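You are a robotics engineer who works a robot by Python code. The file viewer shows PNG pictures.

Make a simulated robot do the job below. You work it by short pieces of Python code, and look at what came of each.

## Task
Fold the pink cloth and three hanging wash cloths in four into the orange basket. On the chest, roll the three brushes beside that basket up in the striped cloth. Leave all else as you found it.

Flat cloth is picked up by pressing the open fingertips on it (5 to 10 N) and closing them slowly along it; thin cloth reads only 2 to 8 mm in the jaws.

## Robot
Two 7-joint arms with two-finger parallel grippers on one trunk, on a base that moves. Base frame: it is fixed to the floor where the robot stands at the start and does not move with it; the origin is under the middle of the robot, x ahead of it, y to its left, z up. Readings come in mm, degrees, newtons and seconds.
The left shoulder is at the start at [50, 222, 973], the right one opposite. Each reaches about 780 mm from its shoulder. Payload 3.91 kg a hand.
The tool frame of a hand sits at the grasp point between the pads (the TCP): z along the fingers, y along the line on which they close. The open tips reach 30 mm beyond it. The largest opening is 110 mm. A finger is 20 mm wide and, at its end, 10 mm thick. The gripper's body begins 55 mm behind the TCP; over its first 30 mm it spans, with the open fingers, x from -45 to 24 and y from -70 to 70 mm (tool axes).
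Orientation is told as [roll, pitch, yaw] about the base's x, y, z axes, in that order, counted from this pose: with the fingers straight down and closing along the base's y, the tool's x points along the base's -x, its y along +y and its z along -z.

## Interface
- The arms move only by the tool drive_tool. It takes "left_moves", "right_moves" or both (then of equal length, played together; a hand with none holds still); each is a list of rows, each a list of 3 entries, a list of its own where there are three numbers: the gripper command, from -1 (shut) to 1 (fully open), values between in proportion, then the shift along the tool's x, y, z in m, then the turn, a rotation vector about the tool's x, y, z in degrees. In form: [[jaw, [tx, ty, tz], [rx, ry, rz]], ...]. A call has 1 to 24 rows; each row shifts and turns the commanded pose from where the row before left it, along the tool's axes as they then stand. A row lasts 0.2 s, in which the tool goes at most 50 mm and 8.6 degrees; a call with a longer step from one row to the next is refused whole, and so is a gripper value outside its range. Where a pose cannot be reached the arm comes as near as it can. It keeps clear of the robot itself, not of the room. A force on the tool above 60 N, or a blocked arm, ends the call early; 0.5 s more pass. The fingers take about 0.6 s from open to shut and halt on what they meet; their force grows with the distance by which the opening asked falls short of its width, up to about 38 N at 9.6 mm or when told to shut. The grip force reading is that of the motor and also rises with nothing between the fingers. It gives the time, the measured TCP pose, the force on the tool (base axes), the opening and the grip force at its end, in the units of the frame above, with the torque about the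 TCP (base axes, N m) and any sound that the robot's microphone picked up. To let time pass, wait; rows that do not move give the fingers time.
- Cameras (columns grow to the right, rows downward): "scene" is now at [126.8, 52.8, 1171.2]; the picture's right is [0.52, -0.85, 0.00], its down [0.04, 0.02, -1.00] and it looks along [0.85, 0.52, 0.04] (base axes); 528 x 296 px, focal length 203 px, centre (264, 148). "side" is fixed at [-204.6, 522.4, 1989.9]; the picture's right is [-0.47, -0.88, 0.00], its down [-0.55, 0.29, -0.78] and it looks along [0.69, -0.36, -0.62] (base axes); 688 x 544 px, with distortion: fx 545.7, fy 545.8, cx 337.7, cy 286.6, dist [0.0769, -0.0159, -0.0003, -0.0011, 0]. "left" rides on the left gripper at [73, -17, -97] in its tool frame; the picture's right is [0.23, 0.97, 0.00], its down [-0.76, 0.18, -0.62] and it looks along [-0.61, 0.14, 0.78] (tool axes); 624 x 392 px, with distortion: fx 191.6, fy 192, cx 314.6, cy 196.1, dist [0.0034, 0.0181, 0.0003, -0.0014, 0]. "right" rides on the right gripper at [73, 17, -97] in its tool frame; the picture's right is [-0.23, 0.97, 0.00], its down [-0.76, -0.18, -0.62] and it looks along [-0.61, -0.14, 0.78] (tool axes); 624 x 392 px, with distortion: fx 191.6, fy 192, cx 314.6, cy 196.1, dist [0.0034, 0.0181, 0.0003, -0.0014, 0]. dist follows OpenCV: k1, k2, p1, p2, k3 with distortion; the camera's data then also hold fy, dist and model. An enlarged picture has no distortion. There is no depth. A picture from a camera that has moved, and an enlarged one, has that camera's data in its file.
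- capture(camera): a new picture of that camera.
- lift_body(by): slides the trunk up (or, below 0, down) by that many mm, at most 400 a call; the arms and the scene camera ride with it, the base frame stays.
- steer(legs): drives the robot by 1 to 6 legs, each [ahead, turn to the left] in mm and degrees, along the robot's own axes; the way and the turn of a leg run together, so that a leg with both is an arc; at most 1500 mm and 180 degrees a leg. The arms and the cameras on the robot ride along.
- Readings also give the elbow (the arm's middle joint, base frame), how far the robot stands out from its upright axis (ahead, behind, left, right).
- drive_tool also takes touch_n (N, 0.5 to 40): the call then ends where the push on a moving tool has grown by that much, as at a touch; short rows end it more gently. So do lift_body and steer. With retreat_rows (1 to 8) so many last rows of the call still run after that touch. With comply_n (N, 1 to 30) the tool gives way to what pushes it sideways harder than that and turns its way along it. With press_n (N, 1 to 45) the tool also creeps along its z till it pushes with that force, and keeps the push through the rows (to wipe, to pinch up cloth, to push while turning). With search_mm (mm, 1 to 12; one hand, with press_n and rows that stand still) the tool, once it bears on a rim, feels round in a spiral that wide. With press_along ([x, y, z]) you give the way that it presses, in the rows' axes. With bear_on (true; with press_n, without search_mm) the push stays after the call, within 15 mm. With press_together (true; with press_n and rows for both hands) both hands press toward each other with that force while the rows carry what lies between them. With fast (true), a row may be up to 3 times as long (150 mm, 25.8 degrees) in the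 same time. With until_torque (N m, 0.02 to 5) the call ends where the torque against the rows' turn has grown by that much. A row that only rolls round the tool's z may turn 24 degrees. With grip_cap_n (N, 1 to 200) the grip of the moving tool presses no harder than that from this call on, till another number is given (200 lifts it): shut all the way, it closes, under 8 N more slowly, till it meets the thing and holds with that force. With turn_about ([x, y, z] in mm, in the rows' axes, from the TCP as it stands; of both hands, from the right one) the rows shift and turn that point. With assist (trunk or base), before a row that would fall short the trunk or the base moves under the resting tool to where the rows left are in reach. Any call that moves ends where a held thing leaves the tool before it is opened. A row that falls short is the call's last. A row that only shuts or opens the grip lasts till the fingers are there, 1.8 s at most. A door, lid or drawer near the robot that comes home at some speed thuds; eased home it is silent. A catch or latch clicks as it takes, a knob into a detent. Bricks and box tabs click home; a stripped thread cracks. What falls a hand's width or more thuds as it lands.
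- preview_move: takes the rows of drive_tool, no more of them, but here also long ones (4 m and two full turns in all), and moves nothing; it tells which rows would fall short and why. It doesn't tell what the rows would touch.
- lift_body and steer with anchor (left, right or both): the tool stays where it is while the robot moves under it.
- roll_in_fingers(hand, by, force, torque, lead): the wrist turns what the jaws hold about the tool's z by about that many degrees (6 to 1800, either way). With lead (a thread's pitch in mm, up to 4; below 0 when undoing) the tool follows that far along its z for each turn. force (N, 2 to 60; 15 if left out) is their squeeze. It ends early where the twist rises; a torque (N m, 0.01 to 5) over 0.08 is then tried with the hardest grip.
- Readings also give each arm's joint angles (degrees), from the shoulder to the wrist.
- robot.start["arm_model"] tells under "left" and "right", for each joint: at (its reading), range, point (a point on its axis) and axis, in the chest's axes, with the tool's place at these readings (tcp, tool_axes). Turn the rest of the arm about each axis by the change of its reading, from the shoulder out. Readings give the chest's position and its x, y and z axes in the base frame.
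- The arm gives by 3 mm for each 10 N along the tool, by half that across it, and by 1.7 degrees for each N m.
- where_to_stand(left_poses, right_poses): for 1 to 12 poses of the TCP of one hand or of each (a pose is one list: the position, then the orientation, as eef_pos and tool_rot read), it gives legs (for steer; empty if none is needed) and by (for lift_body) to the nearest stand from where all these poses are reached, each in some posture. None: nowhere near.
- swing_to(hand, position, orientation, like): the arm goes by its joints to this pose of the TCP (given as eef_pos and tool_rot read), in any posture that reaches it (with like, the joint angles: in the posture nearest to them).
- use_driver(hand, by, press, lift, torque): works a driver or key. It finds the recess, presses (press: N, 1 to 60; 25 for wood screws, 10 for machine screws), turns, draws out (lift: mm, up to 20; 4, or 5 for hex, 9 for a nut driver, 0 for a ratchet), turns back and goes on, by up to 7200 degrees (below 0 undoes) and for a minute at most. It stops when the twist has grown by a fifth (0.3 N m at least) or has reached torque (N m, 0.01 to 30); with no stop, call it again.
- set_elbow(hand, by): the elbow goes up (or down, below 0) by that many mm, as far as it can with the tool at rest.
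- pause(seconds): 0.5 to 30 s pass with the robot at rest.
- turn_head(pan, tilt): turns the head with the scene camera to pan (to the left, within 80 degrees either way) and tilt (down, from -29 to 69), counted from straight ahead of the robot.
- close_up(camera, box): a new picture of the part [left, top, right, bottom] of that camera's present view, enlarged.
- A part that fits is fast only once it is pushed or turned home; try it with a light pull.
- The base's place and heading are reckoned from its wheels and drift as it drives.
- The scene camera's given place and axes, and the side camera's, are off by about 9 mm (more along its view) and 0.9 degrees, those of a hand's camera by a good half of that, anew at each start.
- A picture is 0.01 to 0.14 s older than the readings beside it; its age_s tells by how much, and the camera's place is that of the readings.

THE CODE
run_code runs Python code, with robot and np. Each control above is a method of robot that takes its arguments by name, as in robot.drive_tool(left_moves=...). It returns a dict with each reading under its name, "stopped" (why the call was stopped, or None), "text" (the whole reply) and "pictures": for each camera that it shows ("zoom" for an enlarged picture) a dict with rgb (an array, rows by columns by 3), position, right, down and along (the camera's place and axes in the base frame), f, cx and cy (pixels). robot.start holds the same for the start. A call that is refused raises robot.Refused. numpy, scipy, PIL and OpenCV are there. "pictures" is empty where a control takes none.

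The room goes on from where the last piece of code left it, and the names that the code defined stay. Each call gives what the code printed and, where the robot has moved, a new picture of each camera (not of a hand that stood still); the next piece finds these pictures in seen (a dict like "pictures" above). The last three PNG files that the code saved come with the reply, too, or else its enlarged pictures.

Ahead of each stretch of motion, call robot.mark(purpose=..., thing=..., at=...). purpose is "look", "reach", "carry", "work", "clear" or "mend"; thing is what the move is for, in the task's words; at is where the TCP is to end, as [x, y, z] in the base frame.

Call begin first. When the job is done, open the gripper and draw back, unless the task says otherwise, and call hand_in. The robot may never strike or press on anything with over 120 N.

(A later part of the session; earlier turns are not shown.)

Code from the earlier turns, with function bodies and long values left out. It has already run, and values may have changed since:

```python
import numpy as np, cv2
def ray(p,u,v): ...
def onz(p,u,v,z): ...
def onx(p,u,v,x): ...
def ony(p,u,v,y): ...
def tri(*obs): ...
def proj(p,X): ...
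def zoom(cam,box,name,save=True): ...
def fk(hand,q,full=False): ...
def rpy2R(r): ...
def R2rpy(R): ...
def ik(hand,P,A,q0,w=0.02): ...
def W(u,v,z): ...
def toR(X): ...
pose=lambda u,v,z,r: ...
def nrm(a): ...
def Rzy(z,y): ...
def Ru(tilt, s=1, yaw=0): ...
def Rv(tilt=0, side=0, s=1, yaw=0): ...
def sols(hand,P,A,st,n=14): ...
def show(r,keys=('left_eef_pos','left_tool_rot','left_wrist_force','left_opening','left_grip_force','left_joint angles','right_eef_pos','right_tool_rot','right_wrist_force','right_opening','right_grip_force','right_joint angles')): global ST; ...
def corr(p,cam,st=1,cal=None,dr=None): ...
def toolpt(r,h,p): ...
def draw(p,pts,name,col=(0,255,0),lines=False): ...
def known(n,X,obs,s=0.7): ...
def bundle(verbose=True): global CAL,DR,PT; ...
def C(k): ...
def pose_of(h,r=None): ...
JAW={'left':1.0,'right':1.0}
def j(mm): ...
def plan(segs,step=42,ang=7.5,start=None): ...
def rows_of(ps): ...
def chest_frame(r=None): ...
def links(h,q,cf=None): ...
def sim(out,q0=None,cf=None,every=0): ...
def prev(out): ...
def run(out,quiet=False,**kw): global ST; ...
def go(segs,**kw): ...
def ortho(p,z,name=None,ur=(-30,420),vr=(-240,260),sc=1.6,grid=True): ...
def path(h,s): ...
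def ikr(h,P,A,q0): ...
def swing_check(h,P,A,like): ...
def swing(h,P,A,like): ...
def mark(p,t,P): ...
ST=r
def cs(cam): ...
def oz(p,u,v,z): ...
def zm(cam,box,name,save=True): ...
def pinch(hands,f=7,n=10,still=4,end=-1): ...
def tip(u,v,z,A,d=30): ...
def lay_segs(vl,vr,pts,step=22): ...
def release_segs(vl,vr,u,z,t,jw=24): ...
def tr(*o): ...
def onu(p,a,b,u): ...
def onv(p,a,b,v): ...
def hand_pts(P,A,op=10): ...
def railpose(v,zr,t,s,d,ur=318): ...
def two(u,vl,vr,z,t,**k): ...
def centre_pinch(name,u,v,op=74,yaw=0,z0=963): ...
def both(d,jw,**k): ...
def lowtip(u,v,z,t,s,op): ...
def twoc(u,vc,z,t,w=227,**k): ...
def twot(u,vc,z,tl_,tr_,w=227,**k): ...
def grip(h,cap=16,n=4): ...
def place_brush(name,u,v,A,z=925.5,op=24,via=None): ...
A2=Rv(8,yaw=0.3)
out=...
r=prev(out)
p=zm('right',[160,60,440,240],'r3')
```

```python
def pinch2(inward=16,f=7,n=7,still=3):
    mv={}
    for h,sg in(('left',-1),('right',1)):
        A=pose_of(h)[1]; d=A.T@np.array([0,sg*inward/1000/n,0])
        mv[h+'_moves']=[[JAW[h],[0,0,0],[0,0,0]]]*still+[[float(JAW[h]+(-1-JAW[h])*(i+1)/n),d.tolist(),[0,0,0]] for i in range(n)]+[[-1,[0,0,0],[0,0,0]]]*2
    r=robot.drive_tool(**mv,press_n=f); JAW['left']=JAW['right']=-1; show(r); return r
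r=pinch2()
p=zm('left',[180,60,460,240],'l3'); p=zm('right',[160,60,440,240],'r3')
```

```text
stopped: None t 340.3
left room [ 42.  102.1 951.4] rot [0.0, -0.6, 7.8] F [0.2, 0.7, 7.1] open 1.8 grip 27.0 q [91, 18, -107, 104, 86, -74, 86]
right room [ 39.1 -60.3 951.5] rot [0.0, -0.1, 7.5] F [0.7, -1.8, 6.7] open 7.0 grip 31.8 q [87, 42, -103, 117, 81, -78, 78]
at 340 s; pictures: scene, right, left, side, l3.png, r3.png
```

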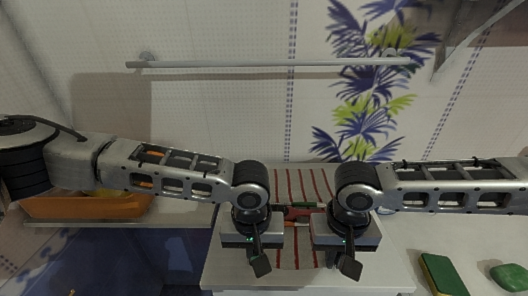

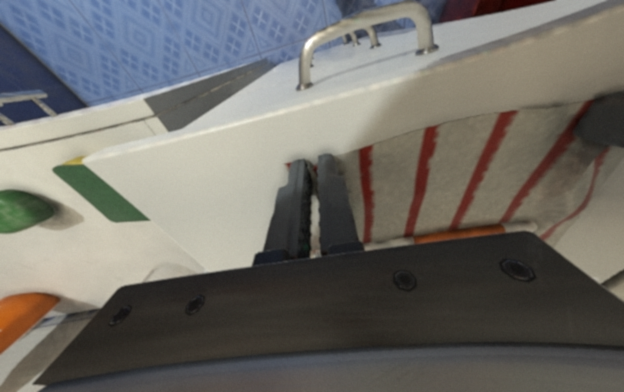

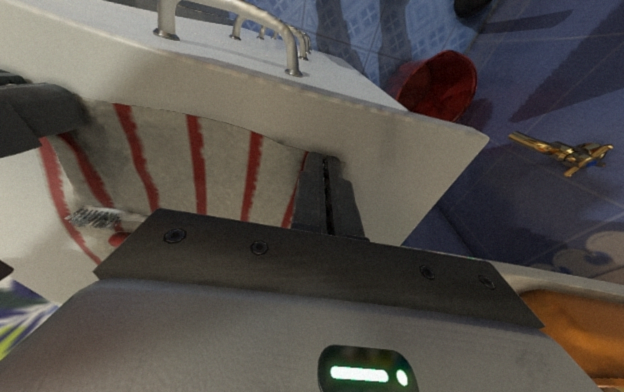

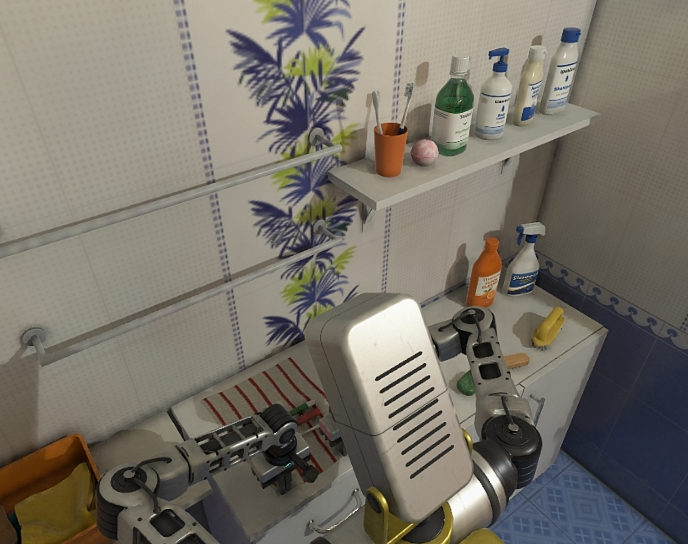

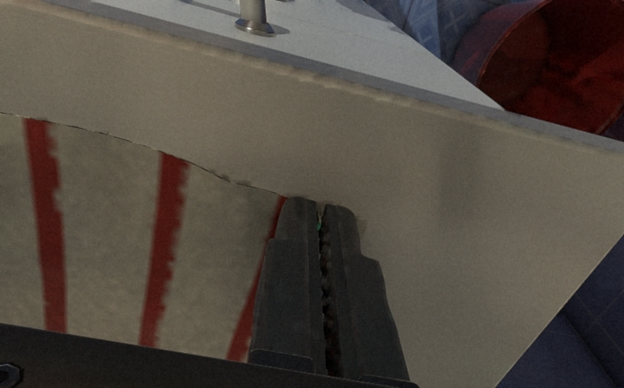

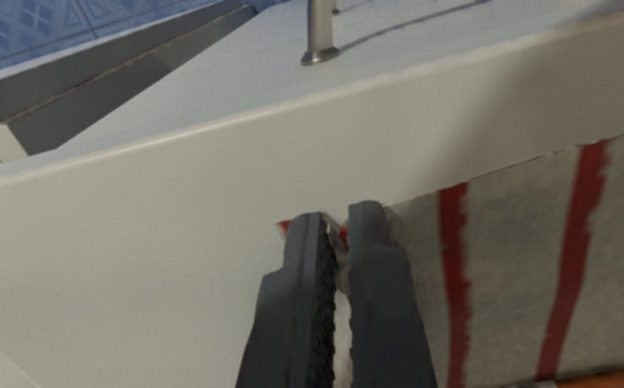

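```python
mark('work','striped cloth',(188,102,992))
def twv(u,z,t=0,vl=102,vr=-60,du=-3,jw=None,**k): return dict(left=(*tip(u,vl,z,Rv(t)),jw),right=(*tip(u+du,vr,z,Rv(t)),jw),**k)
out=plan([twv(60,962,step=20),twv(92,994,step=22),twv(128,1003,step=20)]); r=prev(out); assert 'every row' in r['text']; run(out)
p=zm('side',[200,385,350,510],'s3'); p=zm('scene',[200,150,420,285],'h3')
```

```text
PREVIEW every row is in reach
stopped: None t 342.5
left room [ 128.6  101.4 1030.3] rot [0.0, 0.4, 7.3] F [-2.6, -0.4, -0.7] open 1.8 grip 27.5 q [96, 15, -98, 84, 97, -84, 67]
right room [ 124.4  -58.9 1030.1] rot [0.0, 0.0, 8.1] F [-0.3, -1.1, -0.6] open 6.9 grip 31.2 q [94, 37, -95, 98, 92, -86, 62]
["left joints allow a turn about the tool's z of: [240.0, -120.0]", "right joints allow a turn about the tool's z of: [110.0, -230.0]", 'stops so far: 1']
  !! right off target by [-0.6  1.1 -2.9]
at 342 s; pictures: scene, right, left, side, s3.png, h3.png
```

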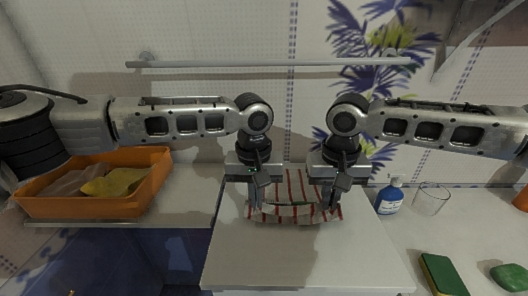

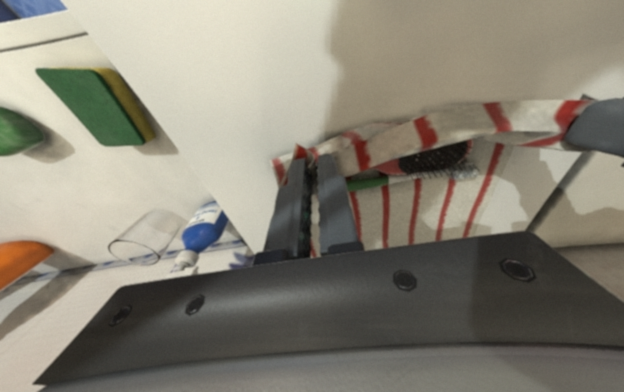

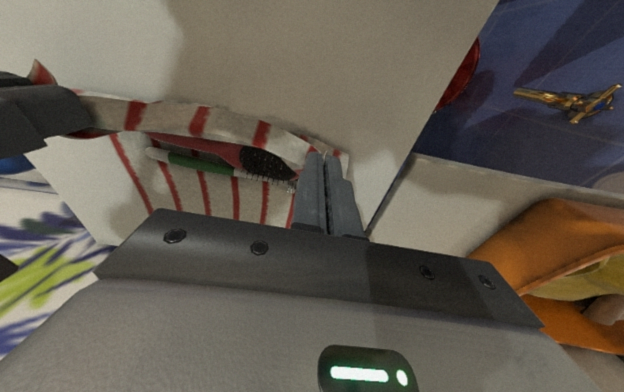

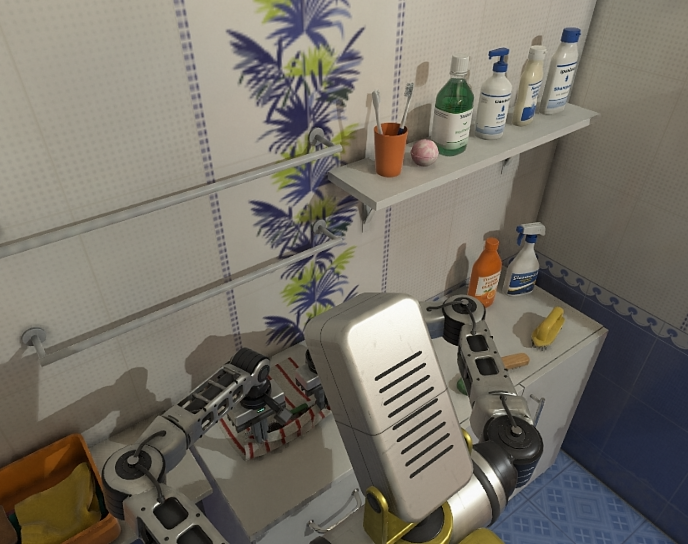

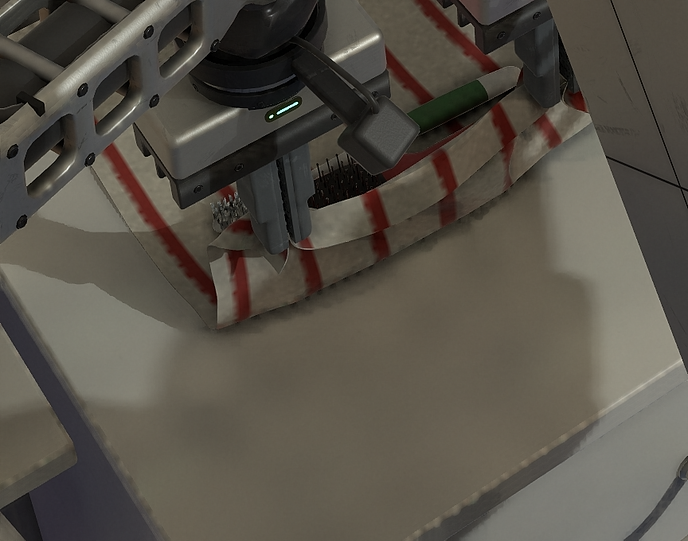

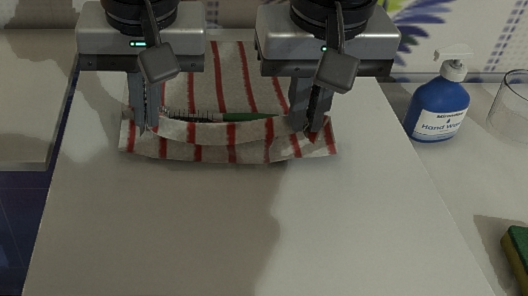

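```python
out=plan([twv(165,992,-5,step=18),twv(194,963,-9,step=16)]); sim(out); r=prev(out); assert 'every row' in r['text']; run(out)
p=zm('side',[200,375,350,500],'s3'); p=zm('scene',[210,150,410,270],'h3'); p=zm('left',[60,30,420,260],'l3')
```

```text
left rows 6 worst err 0.0 min margin [ 75  24  49  45  63  26 109] end [ 89   1 -98  47 101 -89  44]
right rows 6 worst err 0.0 min margin [ 77  46  51  51  67  25 113] end [ 88  23 -96  66  97 -90  43]
PREVIEW every row is in reach
stopped: None t 344.4
left room [199.  102.2 992.3] rot [-0.1, 8.8, 8.0] F [-0.2, -1.0, -0.6] open 1.8 grip 26.9 q [89, 1, -99, 47, 102, -89, 44]
right room [195.5 -60.7 992.3] rot [-0.1, 9.0, 7.5] F [-0.8, -0.1, 0.1] open 6.9 grip 31.1 q [89, 24, -97, 66, 98, -89, 43]
["left joints allow a turn about the tool's z of: [210.0, -130.0]", "right joints allow a turn about the tool's z of: [130.0, -210.0]", 'stops so far: 1']
at 344 s; pictures: scene, right, left, side, s3.png, h3.png, l3.png
```

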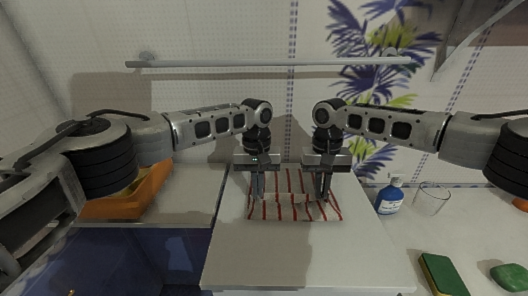

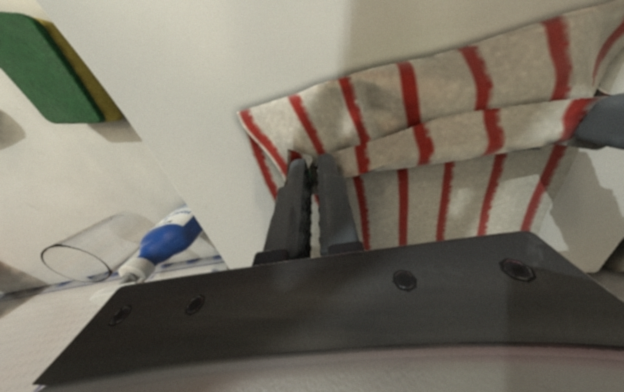

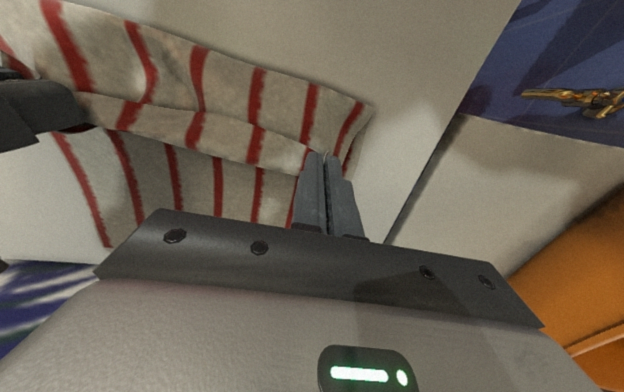

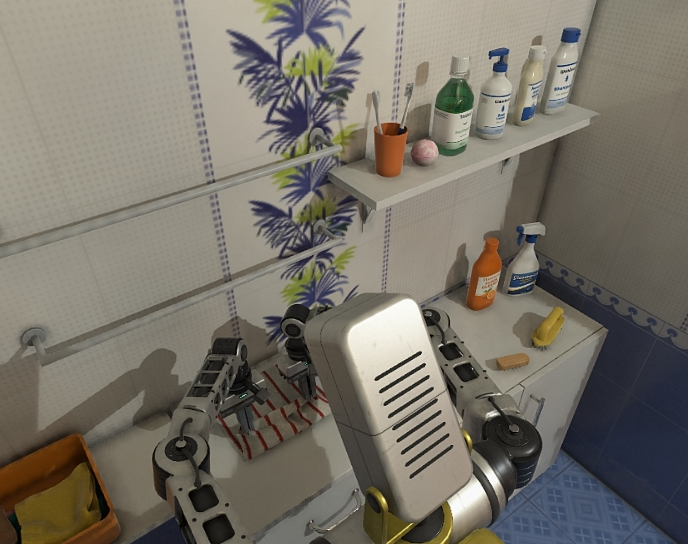

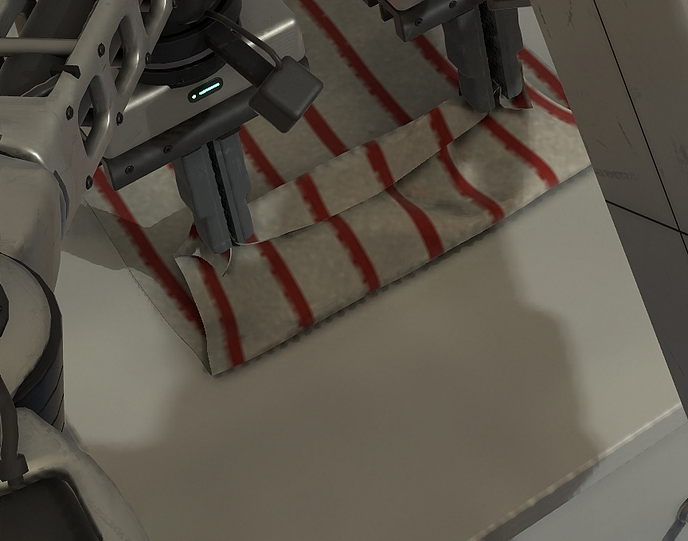

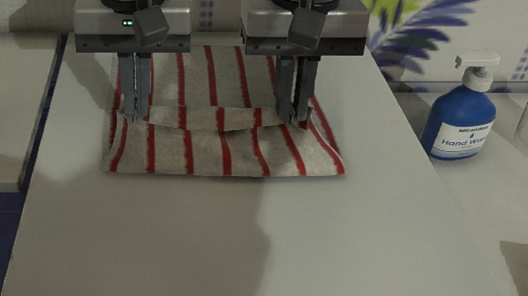

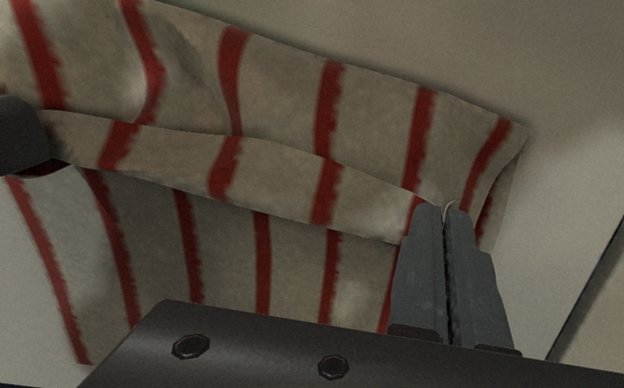

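```python
mark('clear','striped cloth',(215,125,1050))
out=plan([twv(198,954,-9,du=-1),twv(198,955,-9,vl=118,vr=-76,du=-1,jw=j(40),n=3),twv(215,1015,12,vl=122,vr=-82,du=0,step=24)]); r=prev(out); assert 'every row' in r['text']; run(out)
p=zm('side',[200,375,350,500],'s3'); p=zm('scene',[210,150,410,270],'h3'); ortho(p,935,'o1',ur=(50,400),vr=(-150,180),sc=2)
```

```text
PREVIEW every row is in reach
stopped: None t 346.3
left room [ 208.7  121.9 1044.2] rot [0.1, -11.7, 7.6] F [0.7, -2.6, -0.8] open 40.2 grip 0.1 q [99, 14, -102, 74, 90, -77, 60]
right room [ 209.2  -81.2 1044.1] rot [0.3, -12.1, 7.5] F [0.9, -1.0, 0.5] open 39.8 grip 0.0 q [96, 35, -98, 87, 86, -79, 54]
["left joints allow a turn about the tool's z of: [230.0, -110.0]", "right joints allow a turn about the tool's z of: [120.0, -220.0]", 'stops so far: 1']
at 346 s; pictures: scene, right, left, side, s3.png, h3.png, o1.png
```

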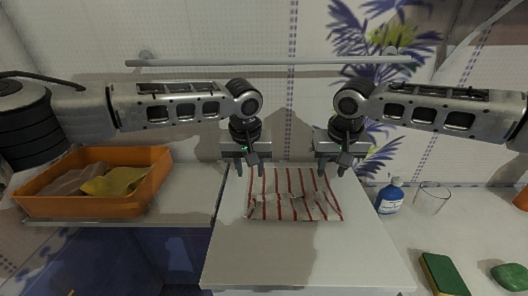

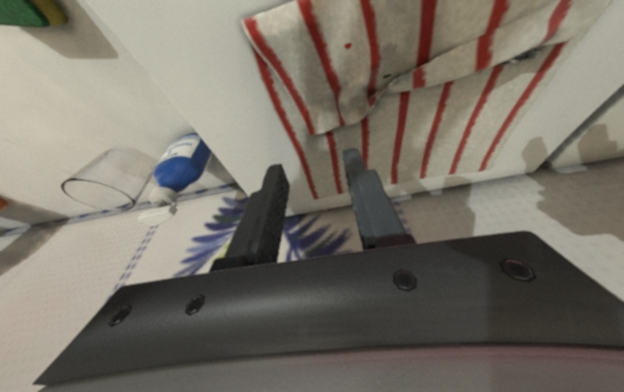

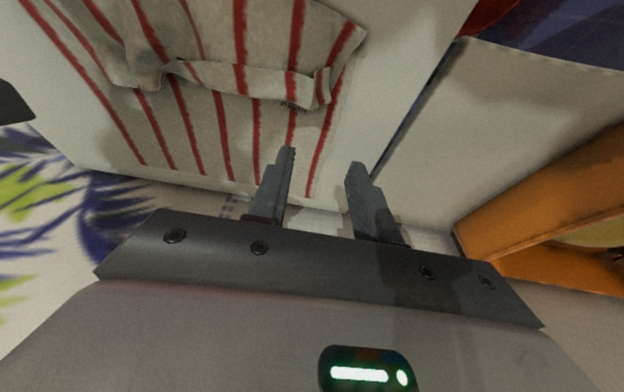

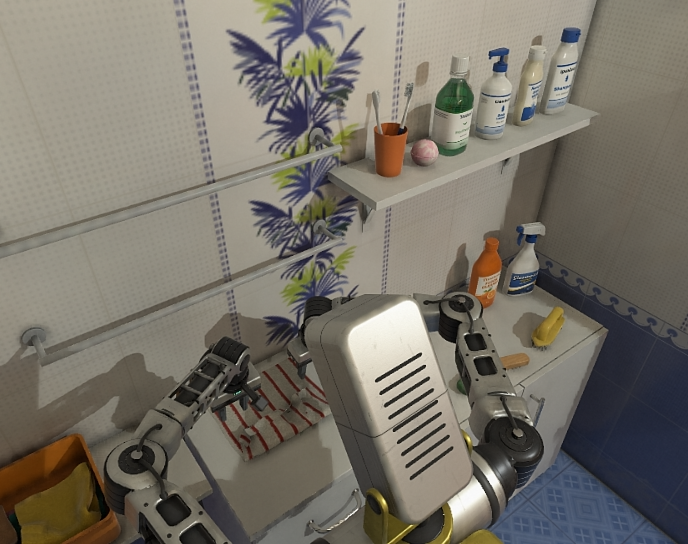

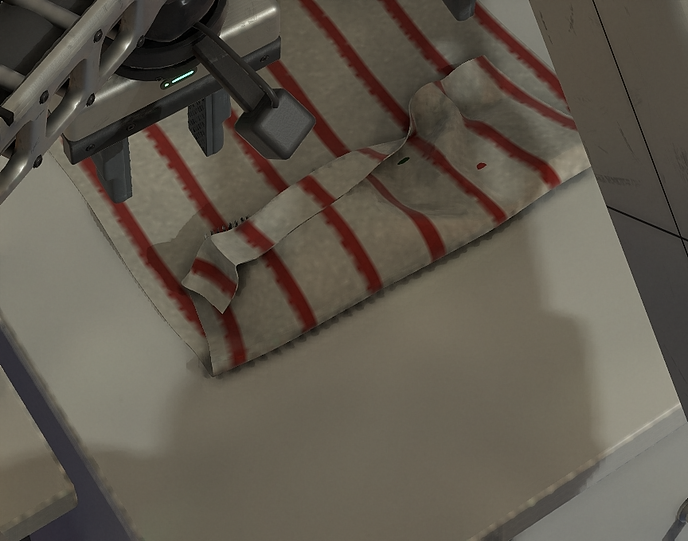

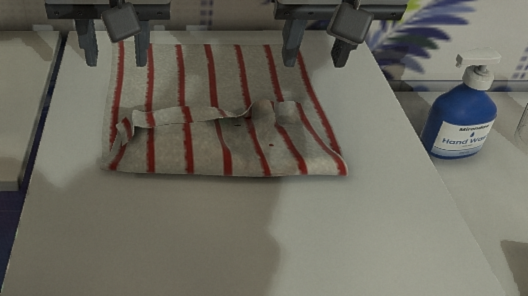

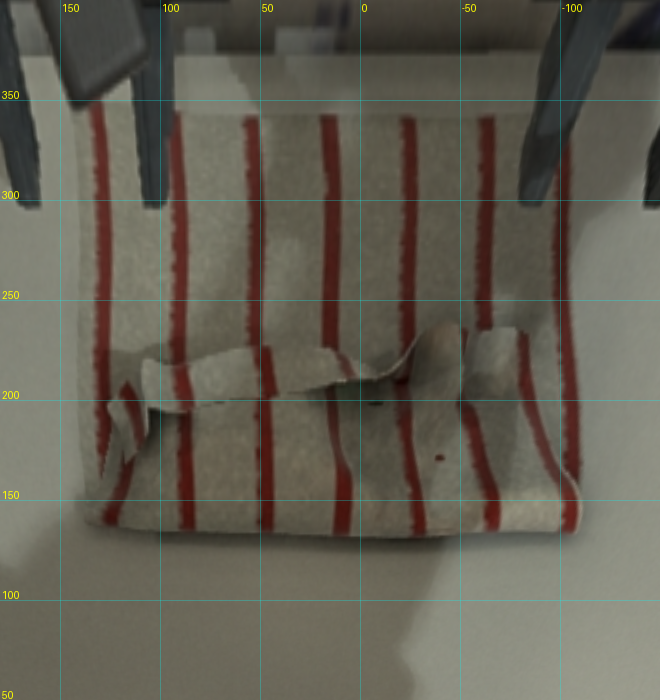

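```python
show(ST)
p=zm('left',[150,20,390,150],'l3'); p=zm('right',[350,10,590,150],'r3'); p=zm('scene',[240,180,320,230],'h4')
```

```text
stopped: None t 346.3
left room [ 208.7  121.9 1044.2] rot [0.1, -11.7, 7.6] F [0.7, -2.6, -0.8] open 40.2 grip 0.1 q [99, 14, -102, 74, 90, -77, 60]
right room [ 209.2  -81.2 1044.1] rot [0.3, -12.1, 7.5] F [0.9, -1.0, 0.5] open 39.8 grip 0.0 q [96, 35, -98, 87, 86, -79, 54]
at 346 s; pictures: l3.png, r3.png, h4.png
```

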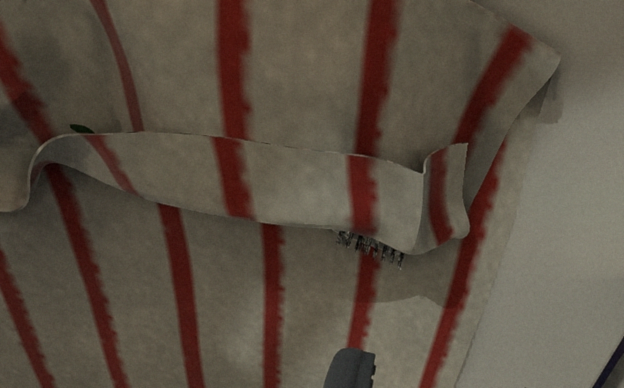

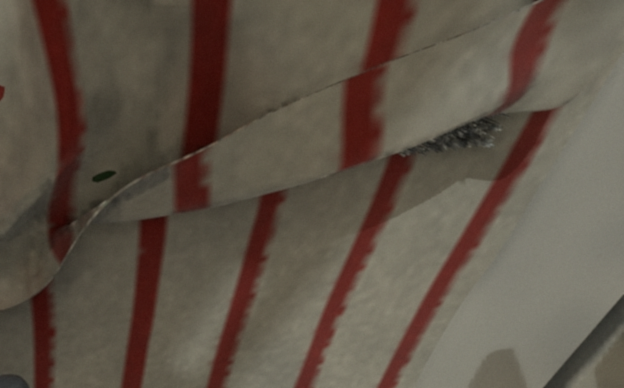

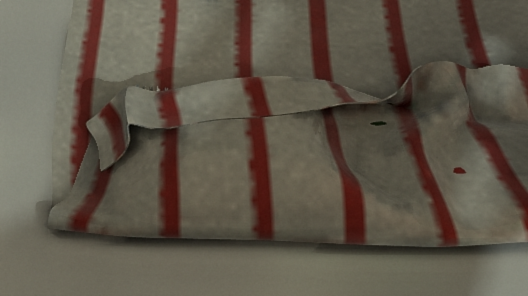

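```python
l3,r3,h4,s3=C('l3'),C('r3'),C('h4'),C('s3')
print('edge@stripe2',tr((l3,361,156),(h4,170,128),(r3,548,0)))
print('edge@stripe3',tr((l3,227,138),(h4,260,117),(r3,365,73)))
print('edge@stripe4',tr((l3,95,135),(h4,346,102),(r3,188,156)))
print('fold@stripe2',tr((l3,365,235),(h4,166,92)))
print('fold@stripe3',tr((l3,240,216),(h4,255,78),(r3,360,165)))
print('corner',tr((l3,466,143),(h4,102,171)),'pleat',tr((l3,424,172),(h4,130,126)))
print('near fold L',tr((l3,517,33),(h4,82,226)))
ortho(C('h3'),922.5,'o1',ur=(100,400),vr=(-150,180),sc=2)
```

```text
edge@stripe2 (array([182.1,  86.4, 949.2]), [1.1, 1.1, 0.5])
edge@stripe3 (array([186.2,  46.9, 952.1]), [0.8, 0.8, 0.4])
edge@stripe4 (array([195.6,   7.5, 951.2]), [0.6, 0.5, 0.3])
fold@stripe2 (array([209.5,  89.4, 942.1]), [0.1, 0.1])
fold@stripe3 (array([205.7,  50. , 957.1]), [0.9, 1.9, 1.1])
corner (array([179.2, 117.9, 922.9]), [0.3, 0.3]) pleat (array([182.8, 105. , 948.1]), [0.2, 0.2])
near fold L (array([148.4, 124.3, 923.6]), [0.2, 0.2])
at 346 s; pictures: o1.png
```

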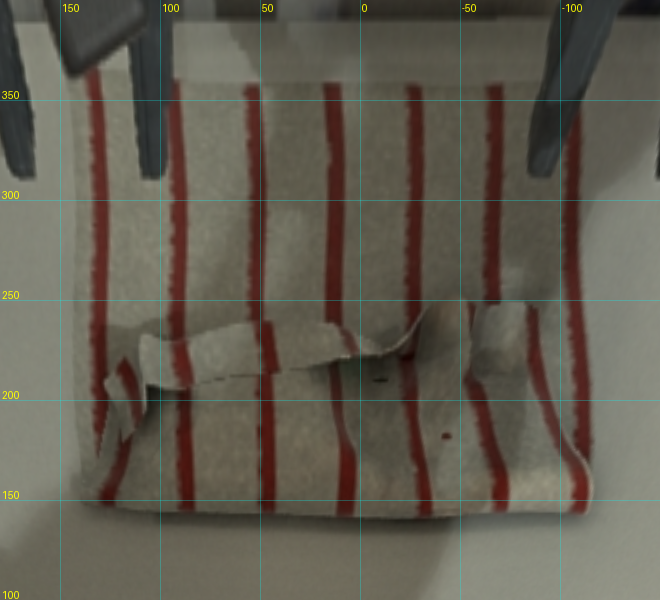

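```python
mark('work','striped cloth',(240,111,972))
A=Rv(10)
out=plan([dict(left=(*tip(158,112,975,A),j(0)),step=30),dict(left=tip(160,111,943,A),step=16),dict(left=tip(215,111,944,A),step=14),dict(left=tip(250,113,940,A),step=14),
          dict(left=(*tip(290,117,985,Rv(24)),j(40)),step=30)])
sim(out); r=prev(out); assert 'every row' in r['text']; run(out)
p=zm('scene',[220,160,380,250],'h3'); p=zm('side',[200,375,350,500],'s3')
```

```text
left rows 15 worst err 0.0 min margin [ 72  28  41  54  75  39 101] end [  94    8 -105   62   80  -65   58]
PREVIEW every row is in reach
stopped: None t 349.9
left room [ 278.7  116.7 1013.6] rot [0.1, -24.2, 7.5] F [0.7, -1.9, 0.4] open 40.0 grip 0.1 q [94, 8, -104, 62, 79, -65, 57]
right room [ 209.1  -81.3 1043.9] rot [0.3, -11.9, 7.6] F [-0.7, -0.1, 1.1] open 39.8 grip 0.1 q [96, 35, -98, 87, 86, -79, 54]
["left joints allow a turn about the tool's z of: [230.0, -120.0]", 'stops so far: 1']
at 350 s; pictures: scene, left, side, h3.png, s3.png
```

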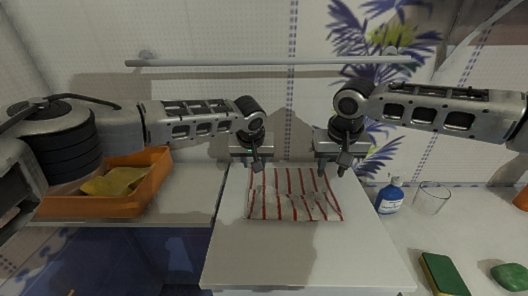

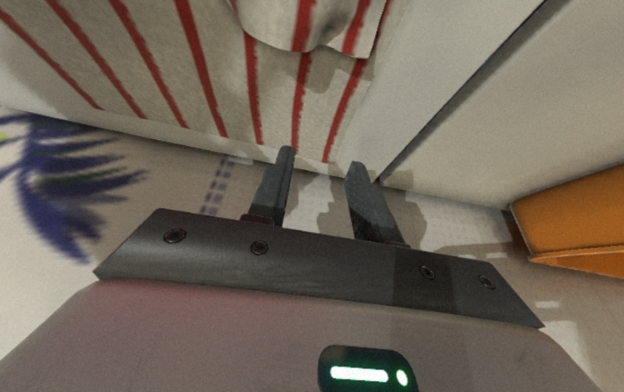

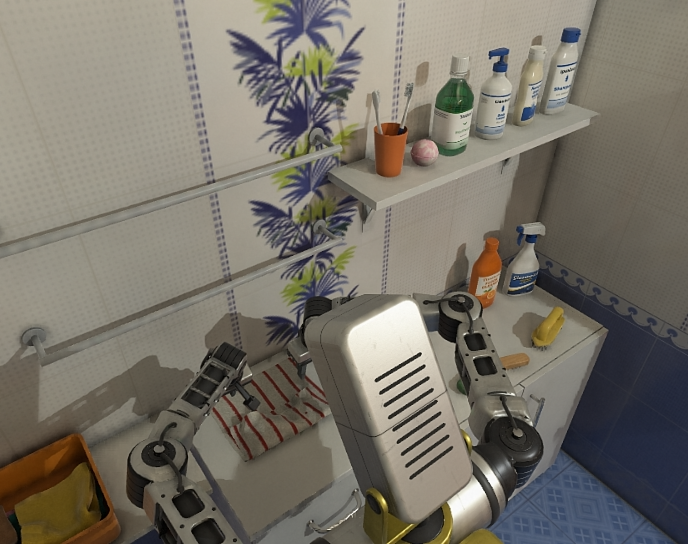

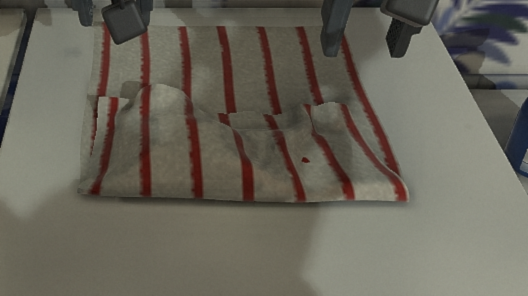

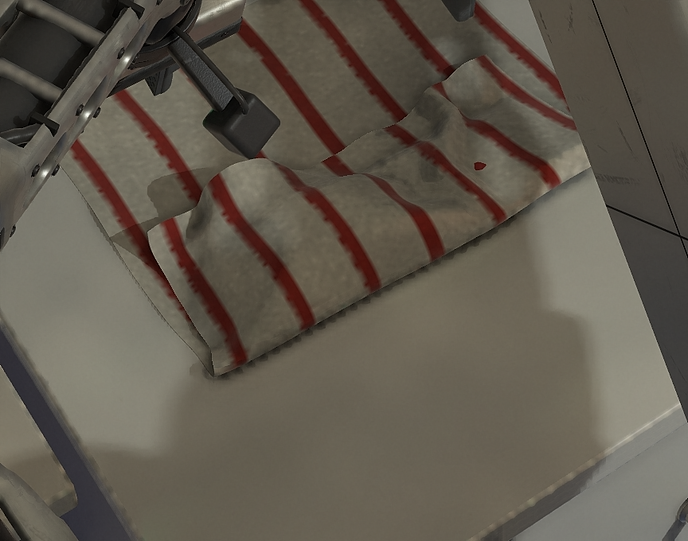

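```python
print(oz(cs('left'),326,162,922.5),oz(cs('left'),294,153,922.5),oz(C('h3'),342,28,922.5),oz(C('h3'),303,28,922.5))
mark('reach','striped cloth',(342,114,956))
A=Rv(31)
out=plan([dict(left=tip(350,114,960,A),right=tip(343,-77,965,A)),dict(left=tip(359,114,934,A),right=tip(355,-77,934,A),step=14)])
sim(out); r=prev(out); assert 'every row' in r['text']; run(out)
p=zm('left',[200,70,440,230],'l3'); p=zm('right',[180,70,420,230],'r3')
```

```text
[365.7 135.4 922.5] [362.   94.7 922.5] [ 355.4 -110.7  922.5] [355.2 -70.8 922.5]
left rows 7 worst err 0.0 min margin [ 77  19  42  31  86  52 116] end [  84   -4 -105   33   77  -53   45]
right rows 7 worst err 0.0 min margin [ 75  44  46  55  82  41 119] end [  85   21 -101   57   70  -53   47]
PREVIEW every row is in reach
stopped: None t 351.8
left room [342.9 114.3 959. ] rot [-0.1, -30.8, 7.7] F [1.4, -1.8, 0.0] open 40.0 grip 0.0 q [84, -4, -106, 33, 78, -53, 45]
right room [339.2 -78.3 959.9] rot [-0.2, -31.0, 7.9] F [-0.2, 0.3, 0.9] open 39.8 grip 0.1 q [84, 21, -100, 57, 69, -54, 47]
["left joints allow a turn about the tool's z of: [210.0, -130.0]", "right joints allow a turn about the tool's z of: [130.0, -220.0]", 'stops so far: 1']
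at 352 s; pictures: scene, right, left, side, l3.png, r3.png
```

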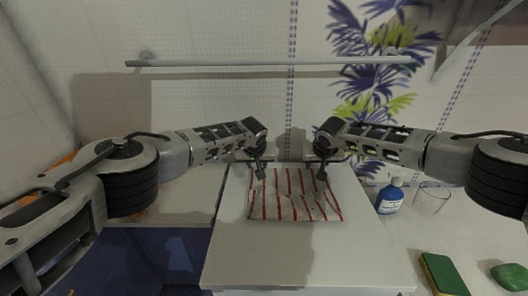

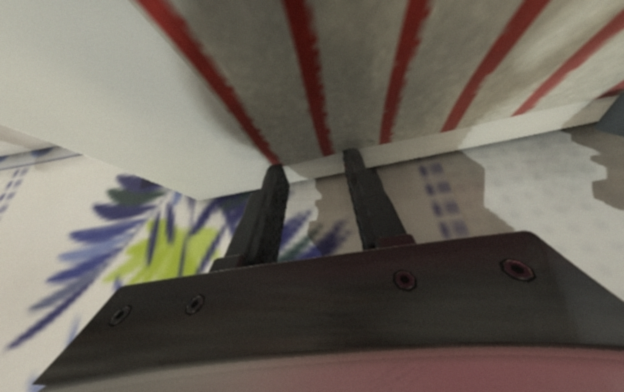

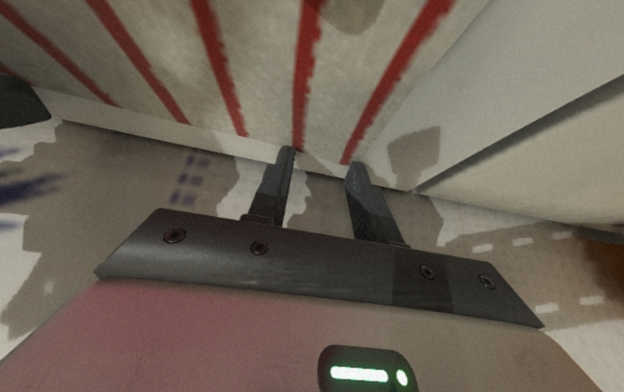

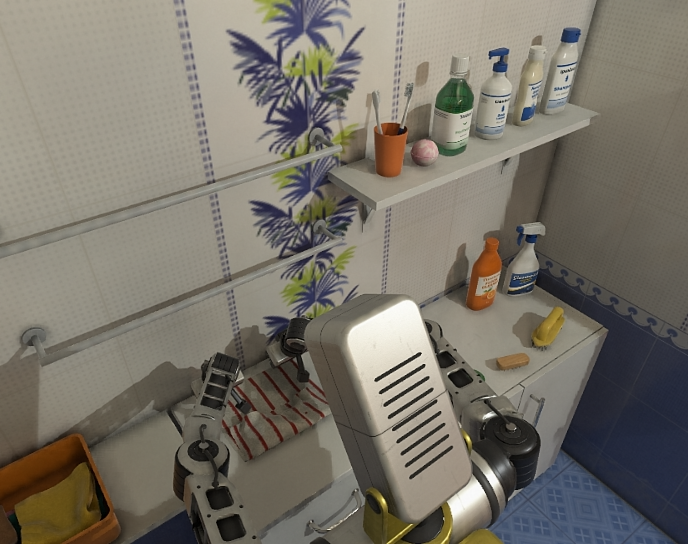

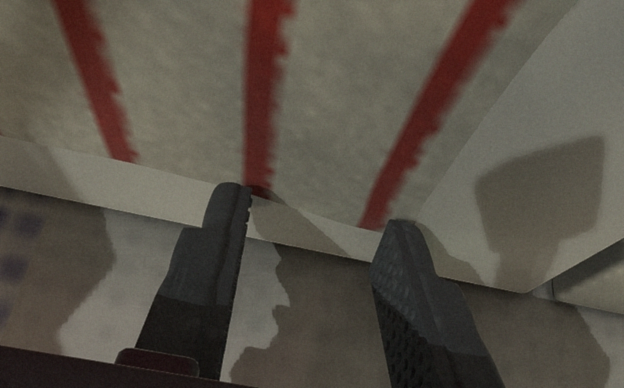

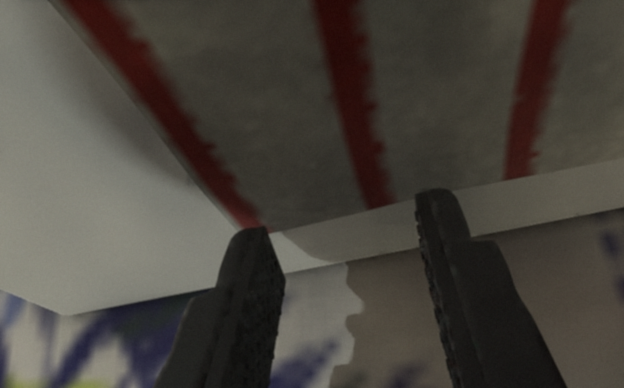

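```python
def pinch2(inward=16,f=7,n=7,still=3):
    mv={}
    for h,sg in(('left',-1),('right',1)):
        A=pose_of(h)[1]; d=A.T@np.array([0,sg*inward/1000/n,0])
        mv[h+'_moves']=[[JAW[h],[0,0,0],[0,0,0]]]*still+[[float(JAW[h]+(-1-JAW[h])*(i+1)/n),d.tolist(),[0,0,0]] for i in range(n)]+[[-1,[0,0,0],[0,0,0]]]*2
    r=robot.drive_tool(**mv,press_n=f,press_along=(pose_of('left')[1].T@np.array([0,0,-1.])).tolist()); JAW['left']=JAW['right']=-1; show(r); return r
r=pinch2()
p=zm('left',[200,70,440,230],'l3'); p=zm('right',[180,70,420,230],'r3')
```

```text
stopped: None t 354.3
left room [343.3  99.1 952.4] rot [0.0, -31.3, 7.7] F [0.6, -0.1, 6.0] open 1.8 grip 37.4 q [82, -9, -105, 26, 78, -52, 43]
right room [339.2 -62.  952.2] rot [-0.1, -31.2, 7.8] F [-0.6, -2.8, 6.8] open 0.0 grip 25.3 q [83, 18, -99, 55, 68, -54, 48]
at 354 s; pictures: scene, right, left, side, l3.png, r3.png
```

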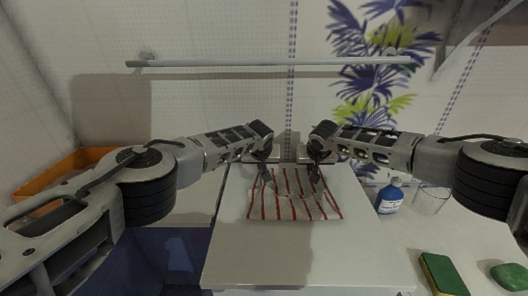

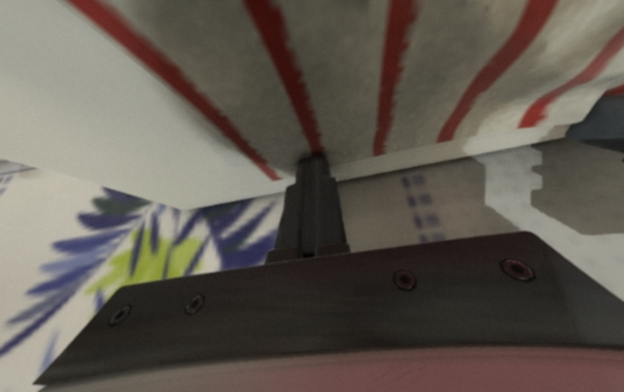

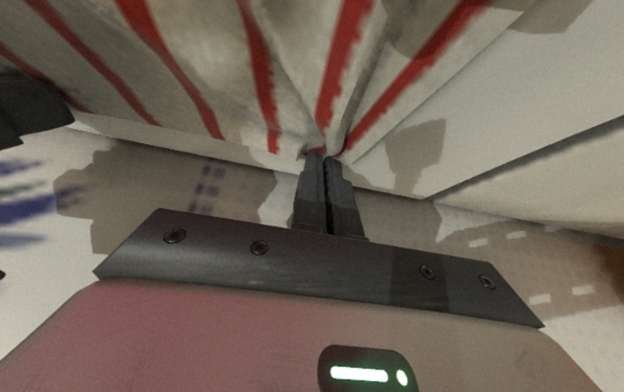

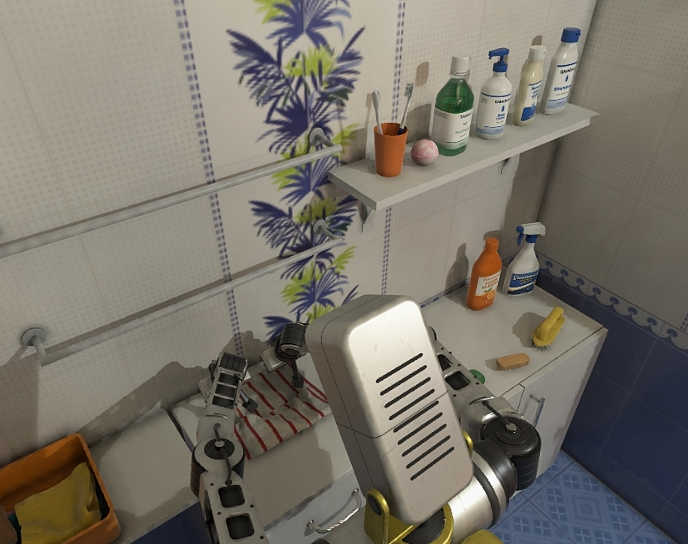

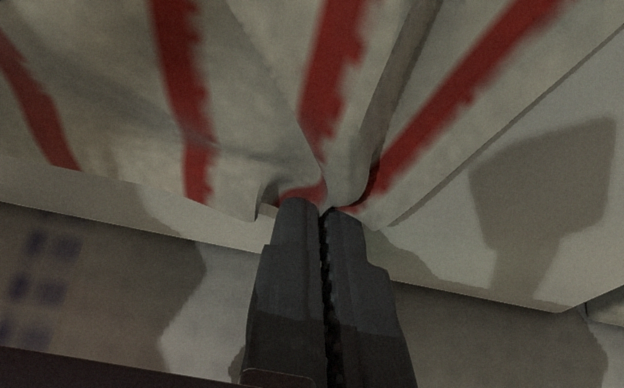

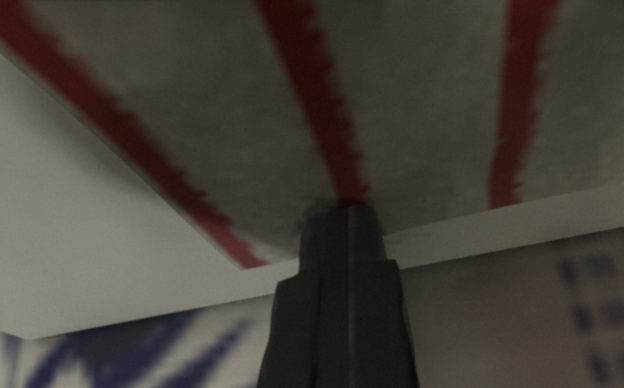

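```python
r3=C('r3'); print('corner',oz(r3,243,268,922.5),'edge',oz(r3,505,208,922.5),'side',oz(r3,10,62,922.5))
ortho(cs('right'),922.5,'o1',ur=(230,400),vr=(-150,80),sc=3)
```

```text
corner [367.4 -97.9 922.5] edge [362.5 -15.9 922.5] side [ 284.3 -102.2  922.5]
at 354 s; pictures: o1.png
```

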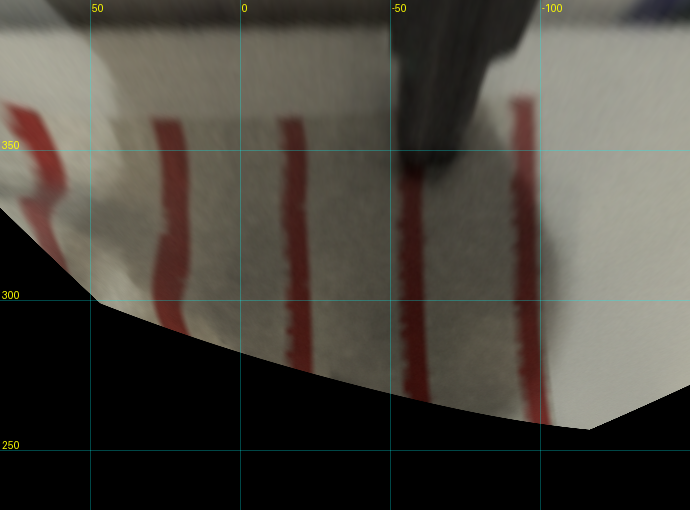

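```python
mark('mend','striped cloth',(345,-52,954))
A=Rv(20)
out=plan([dict(right=tip(354,-62,937,Rv(29))),dict(right=(*tip(354,-61,936,A),j(48)),n=3),dict(right=tip(354,-61,929,A))]); sim(out); r=prev(out); assert 'every row' in r['text']; run(out,quiet=True)
def pinch1(h,inward,f=8,n=9,still=3):
    A=pose_of(h)[1]; d=A.T@np.array([0,inward/1000/n,0])
    mv=[[JAW[h],[0,0,0],[0,0,0]]]*still+[[float(JAW[h]+(-1-JAW[h])*(i+1)/n),d.tolist(),[0,0,0]] for i in range(n)]+[[-1,[0,0,0],[0,0,0]]]*2
    r=robot.drive_tool(**{h+'_moves':mv},press_n=f,press_along=(A.T@np.array([0,0,-1.])).tolist()); JAW[h]=-1; show(r); return r
r=pinch1('right',9)
p=zm('right',[180,70,420,230],'r3'); p=zm('left',[200,70,440,230],'l3')
```

```text
right rows 5 worst err 0.0 min margin [ 86  32  49  32  84  51 127] end [ 82   9 -94  34  80 -63  29]
PREVIEW every row is in reach
["right joints allow a turn about the tool's z of: [140.0, -200.0]", 'stops so far: 1']
  !! right off target by [-1.   0.1 -4. ]
stopped: None t 358.8
left room [343.4  98.6 952.4] rot [-0.1, -31.3, 7.8] F [1.1, -1.3, 5.5] open 1.8 grip 37.8 q [82, -9, -105, 26, 78, -52, 43]
right room [344.  -52.7 953. ] rot [-0.2, -20.0, 7.8] F [0.5, -2.5, 8.2] open 8.2 grip 9.9 q [82, 7, -93, 32, 79, -63, 29]
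at 359 s; pictures: scene, right, side, r3.png, l3.png
```

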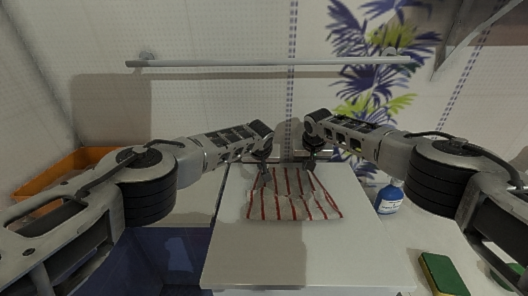

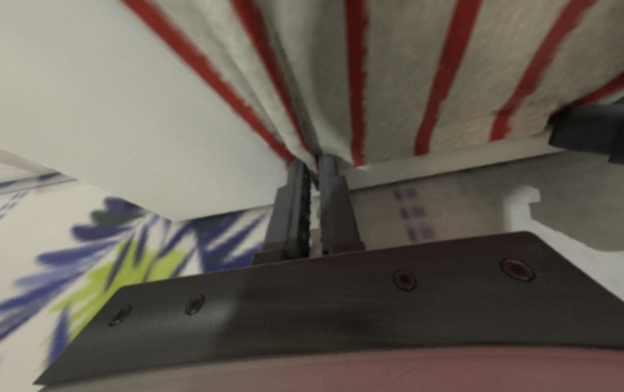

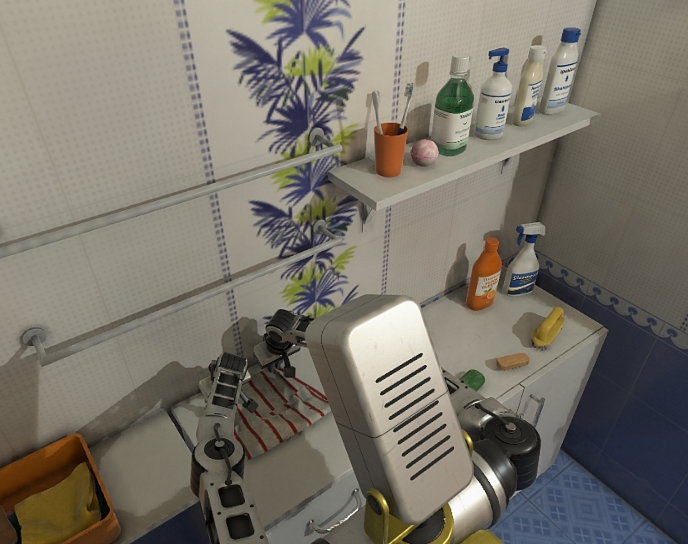

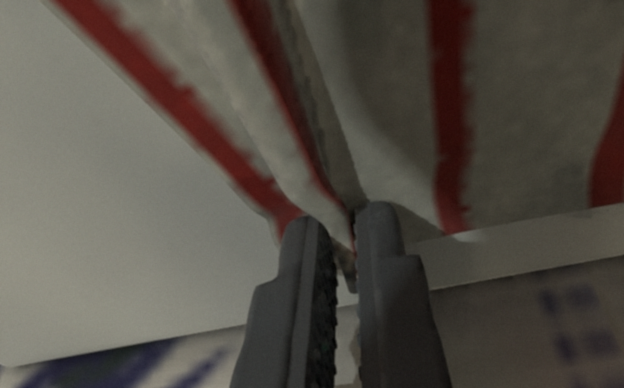

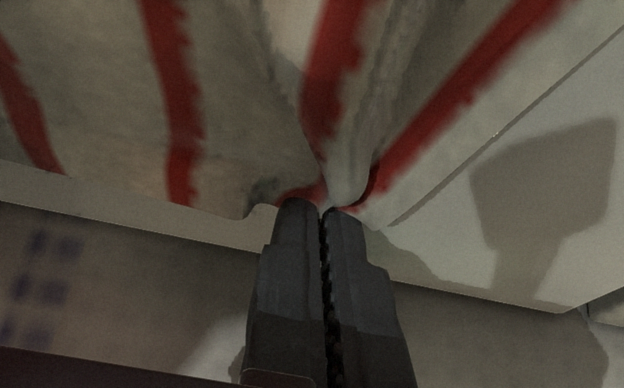

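```python
print(JAW)
for h in ('left','right'):
    P,A=pose_of(h); print(h,P,A)
zm('scene',[190,140,430,290],'a.png')
zm('side',[200,375,350,500],'b.png')
```

```text
{'left': -1, 'right': -1}
left [343.40441947  98.57740455 952.4       ] [[-8.54457529e-01 -8.38595646e-04  5.19520576e-01]
 [-1.49131123e-03  9.99998536e-01 -8.38595646e-04]
 [-5.19519112e-01 -1.49131123e-03 -8.54457529e-01]]
right [344.04483777 -52.67219004 953.        ] [[-9.39691190e-01 -5.51446454e-04  3.42023631e-01]
 [-1.64007219e-03  9.99994468e-01 -2.89371228e-03]
 [-3.42020143e-01 -3.28013938e-03 -9.39686896e-01]]
at 359 s; pictures: a.png.png, b.png.png
```

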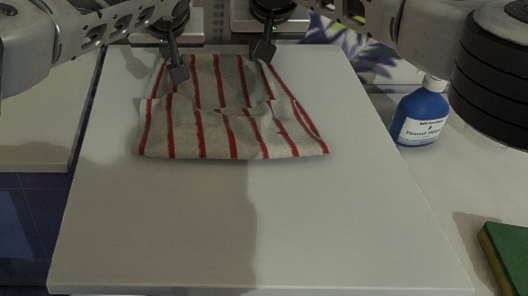

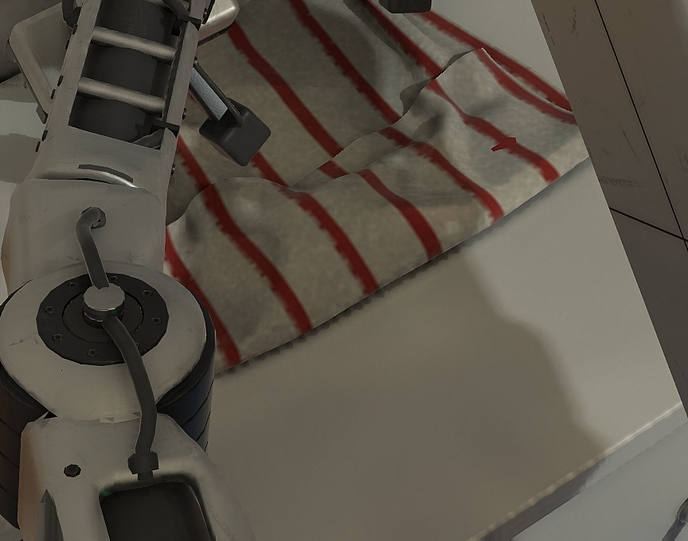

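```python
from PIL import Image
for h in ('left','right'):
    r=robot.capture(camera=h)
    im=Image.fromarray(r['pictures'][h]['rgb']).resize((1248,784),Image.LANCZOS); im.save(h+'_c.png')
show(robot.pause(seconds=0.5)) if False else None
print(ST['text'])
```

```text
clock: 358.8
left_eef_pos: [720.1, 364.7, 952.4]
left_tool_rot: [-0.1, -31.3, 7.8]
left_wrist_force: [1.1, -1.3, 5.5]
left_mean force: [1.04, -1.21, 5.53]
left_torque: [-0.01, 0.22, 0.4]
left_opening: 1.8
left_grip_force: 37.8
left_joint angles: [82.0, -8.7, -104.9, 26.1, 77.6, -52.1, 43.0]
left_elbow: [362.0, 456.0, 1176.0]
right_eef_pos: [741.0, 214.9, 953.0]
right_tool_rot: [-0.2, -20.0, 7.8]
right_wrist_force: [0.5, -2.5, 8.2]
right_mean force: [0.24, -2.31, 7.99]
right_torque: [0.26, 0.15, 0.08]
right_opening: 8.2
right_grip_force: 9.9
right_joint angles: [81.7, 7.2, -93.2, 31.8, 79.4, -63.2, 29.3]
right_elbow: [431.0, 65.0, 1177.0]
right joints allow a turn about the tool's z of: [140.0, -200.0]
trunk travel left (down, up): [-463.0, 19.0]
robot x, y, heading: [57.8, 249.2, 8.9]
stands out: [700.0, 290.0, 290.0, 300.0]
chest position: [51.6, 247.4, 1221.3]
chest axes: [[0.9877, 0.1566, 0.0015], [-0.1566, 0.9877, -0.0001], [-0.0015, -0.0001, 1.0]]
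head pan, tilt: [0.0, 32.9]
stops so far: 1
at 359 s; pictures: left_c.png, right_c.png
```

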